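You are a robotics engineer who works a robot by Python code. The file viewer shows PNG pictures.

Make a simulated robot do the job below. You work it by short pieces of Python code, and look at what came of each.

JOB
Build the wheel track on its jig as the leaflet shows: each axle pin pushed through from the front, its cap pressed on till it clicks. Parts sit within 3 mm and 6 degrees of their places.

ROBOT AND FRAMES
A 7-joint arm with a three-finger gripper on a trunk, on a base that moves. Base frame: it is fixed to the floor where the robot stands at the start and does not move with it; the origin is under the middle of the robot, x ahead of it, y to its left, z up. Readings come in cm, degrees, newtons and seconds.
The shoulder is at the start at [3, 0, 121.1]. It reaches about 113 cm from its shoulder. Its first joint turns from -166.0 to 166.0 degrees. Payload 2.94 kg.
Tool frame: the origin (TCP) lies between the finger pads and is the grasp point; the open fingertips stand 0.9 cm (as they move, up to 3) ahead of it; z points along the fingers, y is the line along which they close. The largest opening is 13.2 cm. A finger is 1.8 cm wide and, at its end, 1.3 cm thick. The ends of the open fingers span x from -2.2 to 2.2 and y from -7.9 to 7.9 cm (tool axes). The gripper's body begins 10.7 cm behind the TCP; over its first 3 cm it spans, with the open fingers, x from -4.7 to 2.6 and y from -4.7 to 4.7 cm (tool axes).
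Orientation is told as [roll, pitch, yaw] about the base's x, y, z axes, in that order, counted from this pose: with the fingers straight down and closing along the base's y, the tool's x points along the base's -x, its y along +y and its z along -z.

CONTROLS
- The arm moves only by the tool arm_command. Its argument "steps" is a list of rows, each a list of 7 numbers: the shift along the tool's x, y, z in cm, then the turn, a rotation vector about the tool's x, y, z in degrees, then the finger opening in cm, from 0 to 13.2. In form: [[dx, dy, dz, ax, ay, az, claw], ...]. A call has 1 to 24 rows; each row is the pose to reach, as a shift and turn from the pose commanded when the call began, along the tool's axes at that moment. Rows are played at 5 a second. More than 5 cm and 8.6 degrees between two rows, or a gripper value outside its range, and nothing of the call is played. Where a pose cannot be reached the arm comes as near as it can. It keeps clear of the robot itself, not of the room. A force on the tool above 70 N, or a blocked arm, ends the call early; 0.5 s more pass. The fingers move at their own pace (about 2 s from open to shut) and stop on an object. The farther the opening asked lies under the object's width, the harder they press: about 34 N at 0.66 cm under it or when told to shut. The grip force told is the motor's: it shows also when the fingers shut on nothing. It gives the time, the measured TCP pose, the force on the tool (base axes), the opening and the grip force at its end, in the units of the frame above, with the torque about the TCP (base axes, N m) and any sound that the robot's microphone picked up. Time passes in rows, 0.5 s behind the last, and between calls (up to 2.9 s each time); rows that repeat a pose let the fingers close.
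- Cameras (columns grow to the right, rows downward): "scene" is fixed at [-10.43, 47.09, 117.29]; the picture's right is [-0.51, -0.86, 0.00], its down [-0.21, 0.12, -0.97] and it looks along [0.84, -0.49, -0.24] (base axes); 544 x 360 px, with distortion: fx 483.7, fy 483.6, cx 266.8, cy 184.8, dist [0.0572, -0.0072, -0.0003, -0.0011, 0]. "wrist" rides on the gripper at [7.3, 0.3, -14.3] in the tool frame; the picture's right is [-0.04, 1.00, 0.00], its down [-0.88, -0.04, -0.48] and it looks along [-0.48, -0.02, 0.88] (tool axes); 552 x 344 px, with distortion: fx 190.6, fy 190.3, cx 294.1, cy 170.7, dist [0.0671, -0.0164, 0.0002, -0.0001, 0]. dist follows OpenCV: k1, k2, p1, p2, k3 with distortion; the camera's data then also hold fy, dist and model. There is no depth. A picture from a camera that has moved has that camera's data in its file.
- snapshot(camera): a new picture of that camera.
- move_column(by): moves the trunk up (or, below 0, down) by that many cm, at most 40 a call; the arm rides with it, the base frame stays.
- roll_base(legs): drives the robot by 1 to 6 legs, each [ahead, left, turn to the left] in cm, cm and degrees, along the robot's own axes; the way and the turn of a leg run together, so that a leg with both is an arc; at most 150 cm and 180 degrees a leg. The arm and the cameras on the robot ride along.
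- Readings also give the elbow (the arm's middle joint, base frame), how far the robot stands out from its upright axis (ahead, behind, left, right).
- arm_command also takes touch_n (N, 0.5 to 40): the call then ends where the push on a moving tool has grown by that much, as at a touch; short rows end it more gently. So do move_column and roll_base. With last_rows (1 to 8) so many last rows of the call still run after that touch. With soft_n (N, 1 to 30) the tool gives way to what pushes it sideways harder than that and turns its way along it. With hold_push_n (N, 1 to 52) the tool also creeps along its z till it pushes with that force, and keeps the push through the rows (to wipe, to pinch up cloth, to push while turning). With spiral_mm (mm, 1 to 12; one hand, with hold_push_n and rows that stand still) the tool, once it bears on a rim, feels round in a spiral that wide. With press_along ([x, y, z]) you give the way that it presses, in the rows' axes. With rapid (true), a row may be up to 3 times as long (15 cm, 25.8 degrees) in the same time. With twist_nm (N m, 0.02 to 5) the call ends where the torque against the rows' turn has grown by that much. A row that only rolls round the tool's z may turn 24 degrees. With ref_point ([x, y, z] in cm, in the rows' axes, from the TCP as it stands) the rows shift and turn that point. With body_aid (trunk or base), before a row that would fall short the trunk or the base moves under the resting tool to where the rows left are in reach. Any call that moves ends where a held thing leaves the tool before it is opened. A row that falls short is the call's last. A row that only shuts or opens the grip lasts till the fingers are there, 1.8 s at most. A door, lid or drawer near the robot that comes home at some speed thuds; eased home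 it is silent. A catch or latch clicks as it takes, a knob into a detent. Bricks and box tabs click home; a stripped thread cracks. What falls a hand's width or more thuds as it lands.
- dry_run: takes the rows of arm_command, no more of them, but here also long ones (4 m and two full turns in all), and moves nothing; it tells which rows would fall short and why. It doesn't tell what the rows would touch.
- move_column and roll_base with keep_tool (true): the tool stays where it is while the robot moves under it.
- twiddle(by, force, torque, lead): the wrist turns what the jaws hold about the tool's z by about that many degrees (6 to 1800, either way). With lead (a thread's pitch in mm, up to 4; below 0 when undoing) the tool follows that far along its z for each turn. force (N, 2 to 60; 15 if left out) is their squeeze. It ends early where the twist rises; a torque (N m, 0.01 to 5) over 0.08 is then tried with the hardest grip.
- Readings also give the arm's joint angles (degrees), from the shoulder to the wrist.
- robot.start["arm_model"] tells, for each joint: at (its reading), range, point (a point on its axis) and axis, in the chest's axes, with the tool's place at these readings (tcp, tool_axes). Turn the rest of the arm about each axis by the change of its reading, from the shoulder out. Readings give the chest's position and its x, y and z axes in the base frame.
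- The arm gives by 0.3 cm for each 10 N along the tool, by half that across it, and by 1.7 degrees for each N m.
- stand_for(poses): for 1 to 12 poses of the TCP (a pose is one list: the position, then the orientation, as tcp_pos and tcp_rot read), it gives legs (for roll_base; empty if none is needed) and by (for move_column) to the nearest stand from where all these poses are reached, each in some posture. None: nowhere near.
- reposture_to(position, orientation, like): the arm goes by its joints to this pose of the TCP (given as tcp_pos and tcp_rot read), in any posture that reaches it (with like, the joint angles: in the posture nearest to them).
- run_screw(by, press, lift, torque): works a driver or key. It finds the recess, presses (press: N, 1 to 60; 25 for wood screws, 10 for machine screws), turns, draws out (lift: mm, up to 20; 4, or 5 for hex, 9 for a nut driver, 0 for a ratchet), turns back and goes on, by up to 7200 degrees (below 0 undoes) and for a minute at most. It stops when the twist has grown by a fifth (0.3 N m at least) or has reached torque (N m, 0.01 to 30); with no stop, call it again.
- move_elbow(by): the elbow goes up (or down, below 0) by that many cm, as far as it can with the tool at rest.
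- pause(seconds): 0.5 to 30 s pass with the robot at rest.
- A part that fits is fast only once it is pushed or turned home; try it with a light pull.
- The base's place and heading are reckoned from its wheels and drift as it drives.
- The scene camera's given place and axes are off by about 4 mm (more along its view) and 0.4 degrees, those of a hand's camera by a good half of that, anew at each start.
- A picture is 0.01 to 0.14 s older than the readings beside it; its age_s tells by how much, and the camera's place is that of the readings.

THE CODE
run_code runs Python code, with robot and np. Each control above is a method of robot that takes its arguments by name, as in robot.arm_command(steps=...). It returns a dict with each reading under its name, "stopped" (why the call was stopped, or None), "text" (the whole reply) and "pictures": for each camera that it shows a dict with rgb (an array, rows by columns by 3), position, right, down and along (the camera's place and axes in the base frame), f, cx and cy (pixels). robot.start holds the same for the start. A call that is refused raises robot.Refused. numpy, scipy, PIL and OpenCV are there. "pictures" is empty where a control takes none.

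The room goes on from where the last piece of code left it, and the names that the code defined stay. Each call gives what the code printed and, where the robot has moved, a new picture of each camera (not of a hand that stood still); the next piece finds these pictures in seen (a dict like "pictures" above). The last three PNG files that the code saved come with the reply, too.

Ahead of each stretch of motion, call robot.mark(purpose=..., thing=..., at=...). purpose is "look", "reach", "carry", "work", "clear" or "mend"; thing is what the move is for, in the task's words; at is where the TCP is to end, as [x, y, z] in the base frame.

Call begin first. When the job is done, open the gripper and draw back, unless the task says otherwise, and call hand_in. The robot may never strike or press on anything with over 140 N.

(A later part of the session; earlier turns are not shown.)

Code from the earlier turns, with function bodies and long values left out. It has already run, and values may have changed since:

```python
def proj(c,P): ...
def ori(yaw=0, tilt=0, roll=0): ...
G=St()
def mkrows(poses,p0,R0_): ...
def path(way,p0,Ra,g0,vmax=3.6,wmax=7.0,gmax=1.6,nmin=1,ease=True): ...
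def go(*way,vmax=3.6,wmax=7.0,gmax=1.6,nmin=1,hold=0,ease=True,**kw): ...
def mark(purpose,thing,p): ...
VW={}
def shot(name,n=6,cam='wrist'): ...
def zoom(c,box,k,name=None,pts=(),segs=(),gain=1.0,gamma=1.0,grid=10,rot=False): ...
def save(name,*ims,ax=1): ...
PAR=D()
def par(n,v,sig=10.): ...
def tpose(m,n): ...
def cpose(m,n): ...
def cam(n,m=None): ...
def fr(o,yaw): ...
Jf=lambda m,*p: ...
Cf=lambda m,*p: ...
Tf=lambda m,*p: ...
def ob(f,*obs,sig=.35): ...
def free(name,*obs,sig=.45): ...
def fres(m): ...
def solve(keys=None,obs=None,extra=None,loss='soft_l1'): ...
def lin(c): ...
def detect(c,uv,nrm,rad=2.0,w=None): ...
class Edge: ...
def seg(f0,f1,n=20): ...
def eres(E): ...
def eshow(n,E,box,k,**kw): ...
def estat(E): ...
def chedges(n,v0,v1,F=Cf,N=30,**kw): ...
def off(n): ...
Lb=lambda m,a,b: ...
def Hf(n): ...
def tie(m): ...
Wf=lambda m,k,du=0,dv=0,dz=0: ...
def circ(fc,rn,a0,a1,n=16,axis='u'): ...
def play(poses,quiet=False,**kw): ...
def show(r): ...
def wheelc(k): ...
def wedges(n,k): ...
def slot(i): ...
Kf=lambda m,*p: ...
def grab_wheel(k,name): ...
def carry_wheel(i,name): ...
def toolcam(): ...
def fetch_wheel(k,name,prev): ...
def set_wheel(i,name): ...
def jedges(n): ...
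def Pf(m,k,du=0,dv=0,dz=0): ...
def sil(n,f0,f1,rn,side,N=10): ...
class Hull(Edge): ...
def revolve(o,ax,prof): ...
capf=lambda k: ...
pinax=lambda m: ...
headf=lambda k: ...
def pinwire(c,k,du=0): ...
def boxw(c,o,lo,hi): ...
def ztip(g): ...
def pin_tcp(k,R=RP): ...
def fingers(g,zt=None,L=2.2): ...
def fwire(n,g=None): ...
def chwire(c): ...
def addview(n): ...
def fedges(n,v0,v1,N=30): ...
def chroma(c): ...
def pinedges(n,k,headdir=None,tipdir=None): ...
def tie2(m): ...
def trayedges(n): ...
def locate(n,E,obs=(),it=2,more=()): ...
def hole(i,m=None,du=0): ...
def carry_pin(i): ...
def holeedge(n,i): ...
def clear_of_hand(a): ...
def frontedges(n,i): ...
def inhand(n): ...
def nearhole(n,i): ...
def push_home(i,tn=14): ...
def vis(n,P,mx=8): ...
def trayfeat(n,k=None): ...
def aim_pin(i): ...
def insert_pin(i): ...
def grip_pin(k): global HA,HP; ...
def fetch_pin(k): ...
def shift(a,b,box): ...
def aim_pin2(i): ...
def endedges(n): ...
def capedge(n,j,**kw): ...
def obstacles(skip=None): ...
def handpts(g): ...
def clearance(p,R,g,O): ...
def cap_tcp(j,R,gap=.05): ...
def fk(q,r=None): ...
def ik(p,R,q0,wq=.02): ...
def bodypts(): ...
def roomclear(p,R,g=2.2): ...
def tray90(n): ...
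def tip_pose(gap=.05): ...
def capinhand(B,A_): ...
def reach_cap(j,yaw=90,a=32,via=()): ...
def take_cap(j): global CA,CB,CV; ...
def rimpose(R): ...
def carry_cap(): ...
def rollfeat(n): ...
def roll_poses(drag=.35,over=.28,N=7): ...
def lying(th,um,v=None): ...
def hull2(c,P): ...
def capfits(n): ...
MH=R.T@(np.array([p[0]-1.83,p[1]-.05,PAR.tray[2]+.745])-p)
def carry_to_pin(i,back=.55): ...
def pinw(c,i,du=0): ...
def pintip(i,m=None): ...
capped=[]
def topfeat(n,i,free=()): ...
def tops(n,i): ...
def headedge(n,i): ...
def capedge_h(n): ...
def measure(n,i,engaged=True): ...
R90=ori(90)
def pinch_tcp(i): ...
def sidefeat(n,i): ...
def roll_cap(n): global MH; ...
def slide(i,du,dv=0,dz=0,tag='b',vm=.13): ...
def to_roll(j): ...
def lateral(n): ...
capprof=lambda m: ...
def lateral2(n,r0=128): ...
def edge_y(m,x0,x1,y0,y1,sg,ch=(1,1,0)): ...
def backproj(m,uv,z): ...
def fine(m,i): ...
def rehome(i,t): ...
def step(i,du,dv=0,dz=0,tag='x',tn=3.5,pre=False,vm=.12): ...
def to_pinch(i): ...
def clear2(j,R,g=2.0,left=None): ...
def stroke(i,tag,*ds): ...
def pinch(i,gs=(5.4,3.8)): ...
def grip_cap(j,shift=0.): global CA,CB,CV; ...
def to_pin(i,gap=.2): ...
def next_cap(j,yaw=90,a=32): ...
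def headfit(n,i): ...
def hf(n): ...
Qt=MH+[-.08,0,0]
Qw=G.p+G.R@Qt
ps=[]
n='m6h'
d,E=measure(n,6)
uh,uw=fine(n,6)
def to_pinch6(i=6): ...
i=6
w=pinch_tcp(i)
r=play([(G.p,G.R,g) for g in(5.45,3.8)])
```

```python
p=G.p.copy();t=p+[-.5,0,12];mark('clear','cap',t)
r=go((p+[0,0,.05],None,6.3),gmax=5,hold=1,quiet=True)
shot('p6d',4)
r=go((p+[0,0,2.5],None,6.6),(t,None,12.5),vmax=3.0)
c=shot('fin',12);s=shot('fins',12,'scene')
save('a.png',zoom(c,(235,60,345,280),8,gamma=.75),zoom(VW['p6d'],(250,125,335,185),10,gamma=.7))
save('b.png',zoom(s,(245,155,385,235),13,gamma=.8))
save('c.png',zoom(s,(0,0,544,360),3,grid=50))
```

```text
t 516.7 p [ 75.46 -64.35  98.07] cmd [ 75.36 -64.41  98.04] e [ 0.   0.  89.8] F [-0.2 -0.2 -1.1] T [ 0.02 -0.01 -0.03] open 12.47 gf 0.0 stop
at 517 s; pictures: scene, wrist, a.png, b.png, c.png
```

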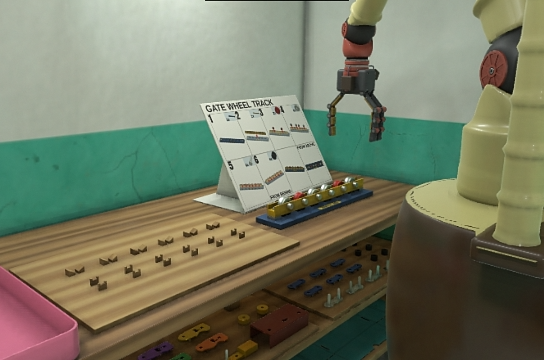

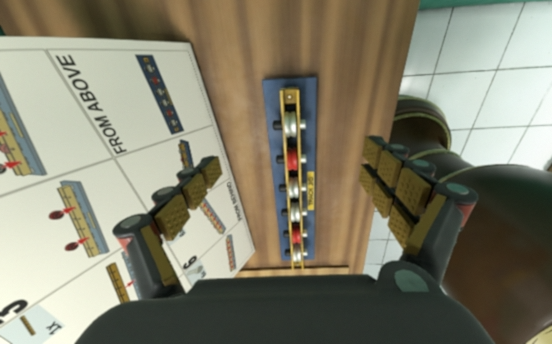

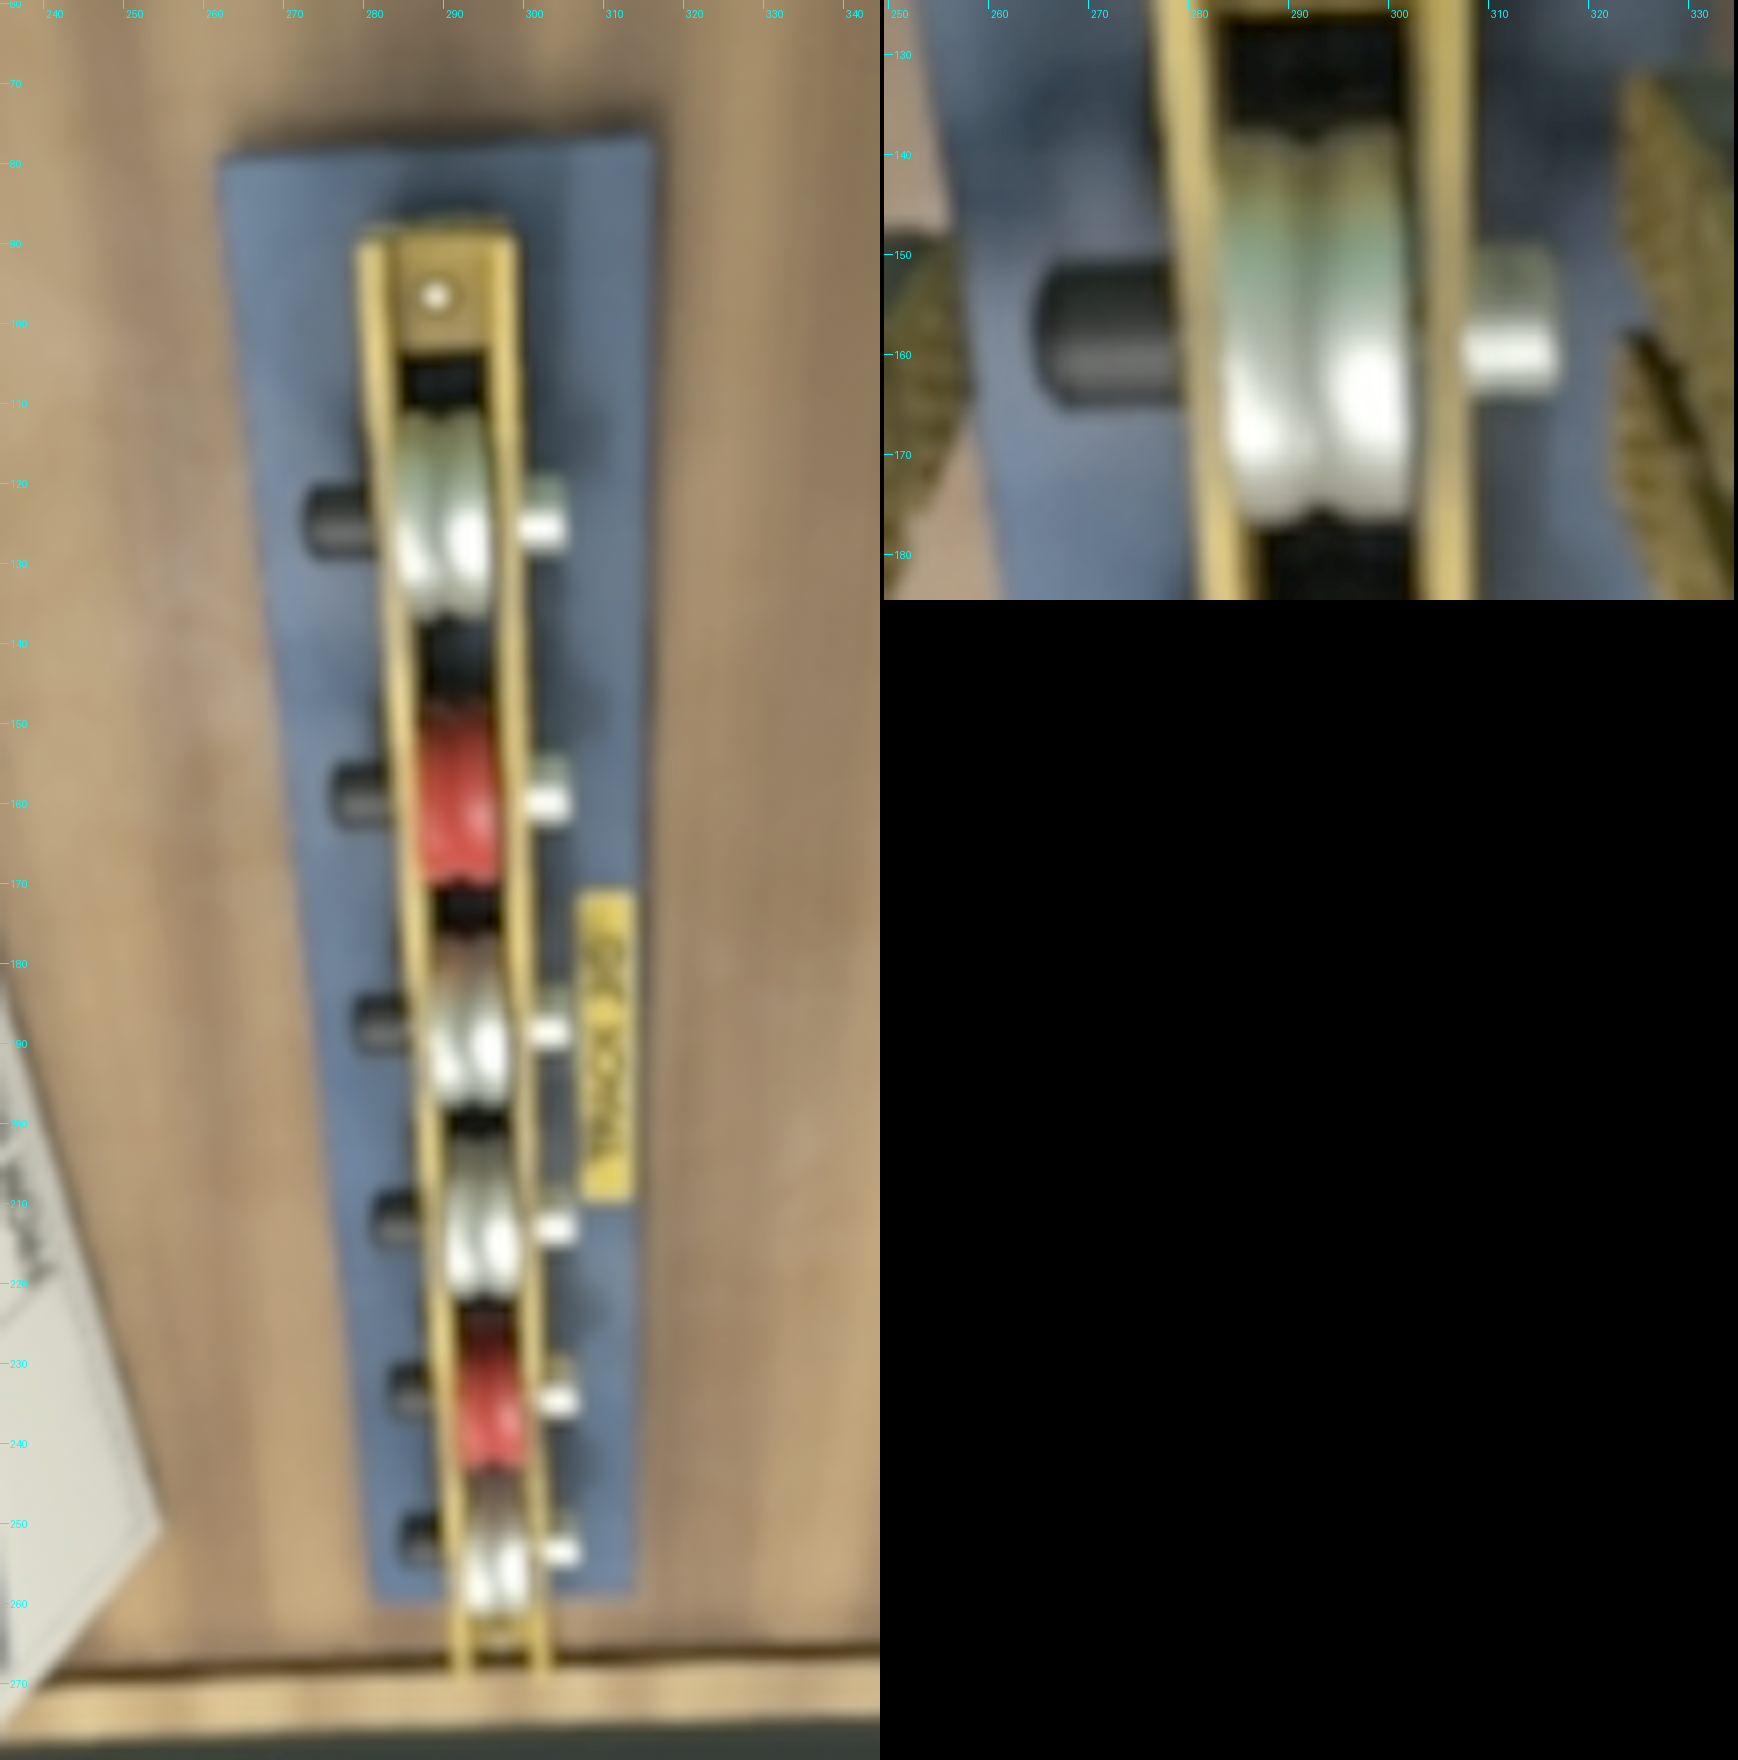

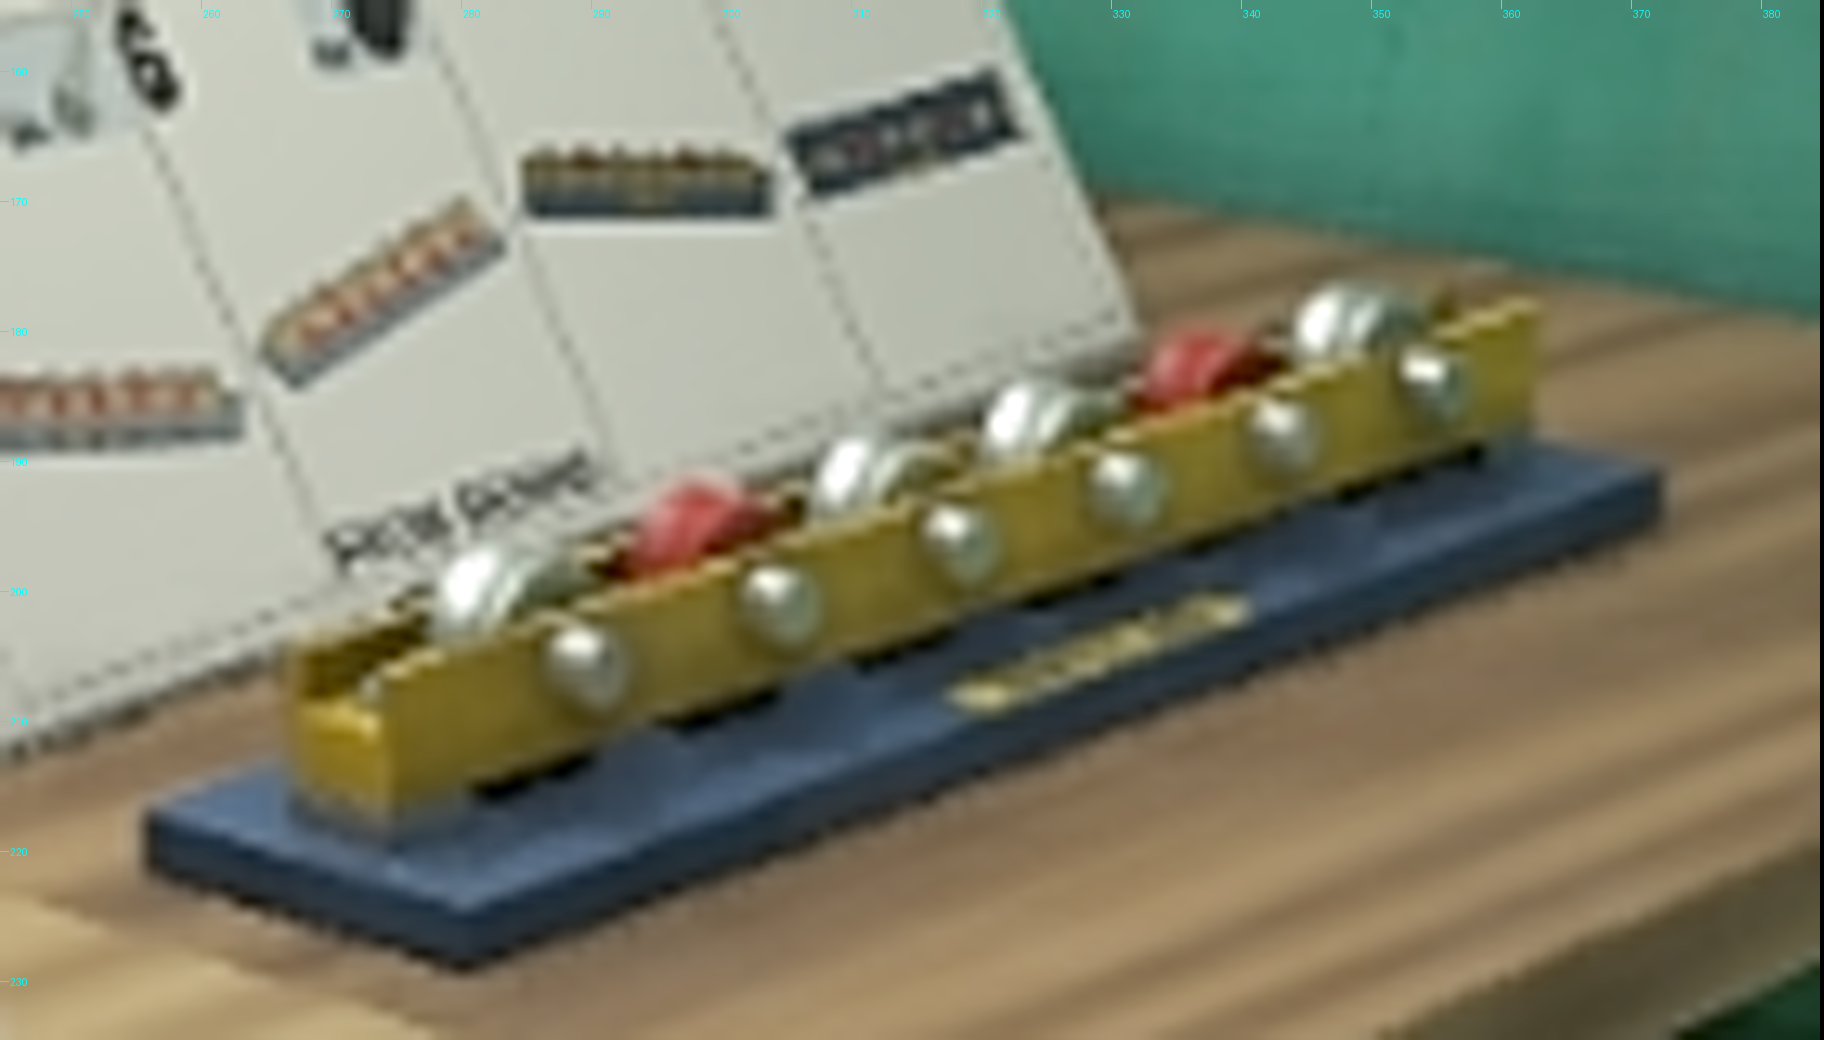

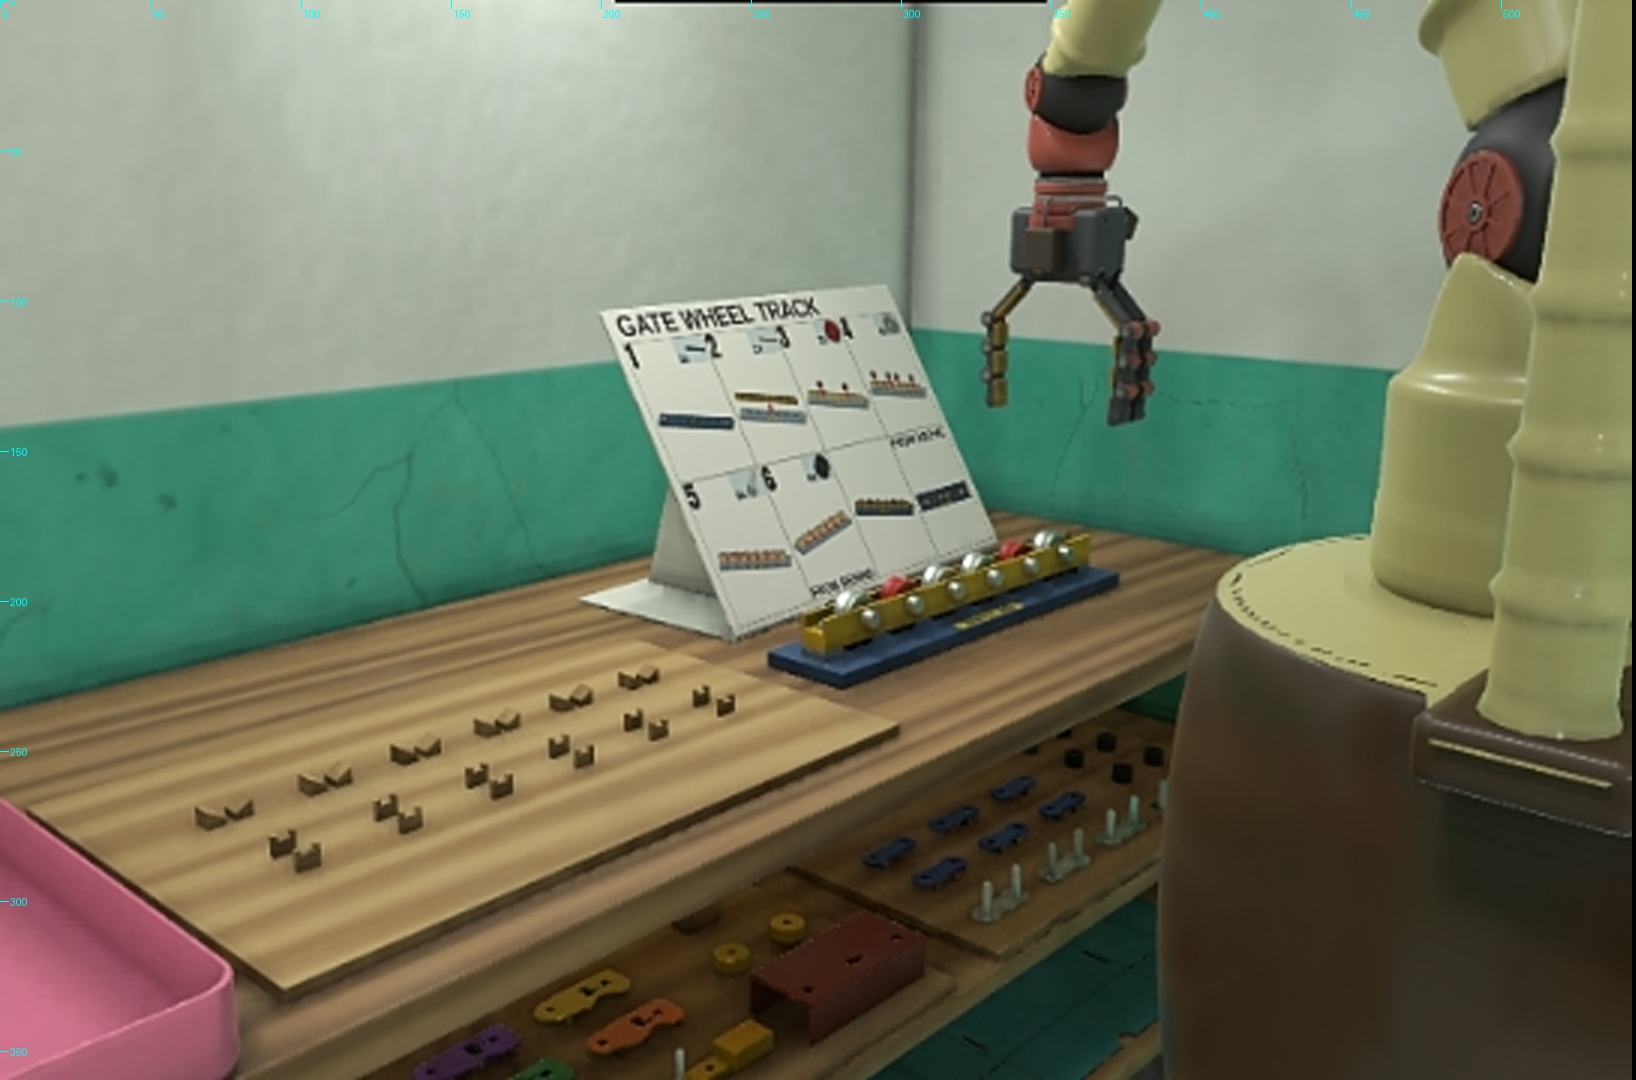

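```python
n='fin';addview(n)
E=chedges(n,-18,-15.9,F=Kf,N=10)+chedges(n,-12.2,-10.2,F=Kf,N=10)+chedges(n,-6.4,-4.8,F=Kf,N=8)
E+=[Edge(n,seg(lambda m:Jf(m,m.jb,-19,0),lambda m:Jf(m,m.jb,18,0),40)),Edge(n,seg(lambda m:Jf(m,-3.5,-m.jl,0),lambda m:Jf(m,3.5,-m.jl,0),12),w=np.array([-1,0,.7]),rad=2.5)]
locate(n,E,it=3);print(np.round(off(n),2).tolist());c=cam(n);A=VW[n]['rgb'].astype(float).sum(2)
def ex(P,sg):
    uv=proj(c,P)[0];x,y=int(round(uv[0])),int(round(uv[1]));a=A[y-1:y+2,x-4:x+5].mean(0);g=sg*np.gradient(a);k=np.argmax(g[1:-1])+1
    xx=x-4+k+.5*(g[k-1]-g[k+1])/(g[k-1]-2*g[k]+g[k+1]);return backproj(n,[xx,y],P[2])[0]
for i in range(1,7):
    h=hole(i);uh=ex(np.array([73.45,h[1],84.2]),-1);uc=ex(np.array([78.2,h[1],84.2]),-1)
    print(i,'head stands out %.2f  cap stands out %.2f  over all %.2f'%(PAR.K[0]-PAR.cw-uh,uc-PAR.K[0]-PAR.cw,uc-uh))
```

```text
[[0.08, 0.25, -0.07], [-0.13, -0.08, -0.06]]
1 head stands out 0.86  cap stands out 1.43  over all 4.84
2 head stands out 0.87  cap stands out 1.38  over all 4.80
3 head stands out 0.88  cap stands out 1.43  over all 4.85
4 head stands out 0.75  cap stands out 1.43  over all 4.73
5 head stands out 0.86  cap stands out 1.42  over all 4.83
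6 head stands out 0.84  cap stands out 1.42  over all 4.81
at 517 s; pictures: none, as the robot has not moved
```

Request:
hand_in()

```text
Handed in.
```

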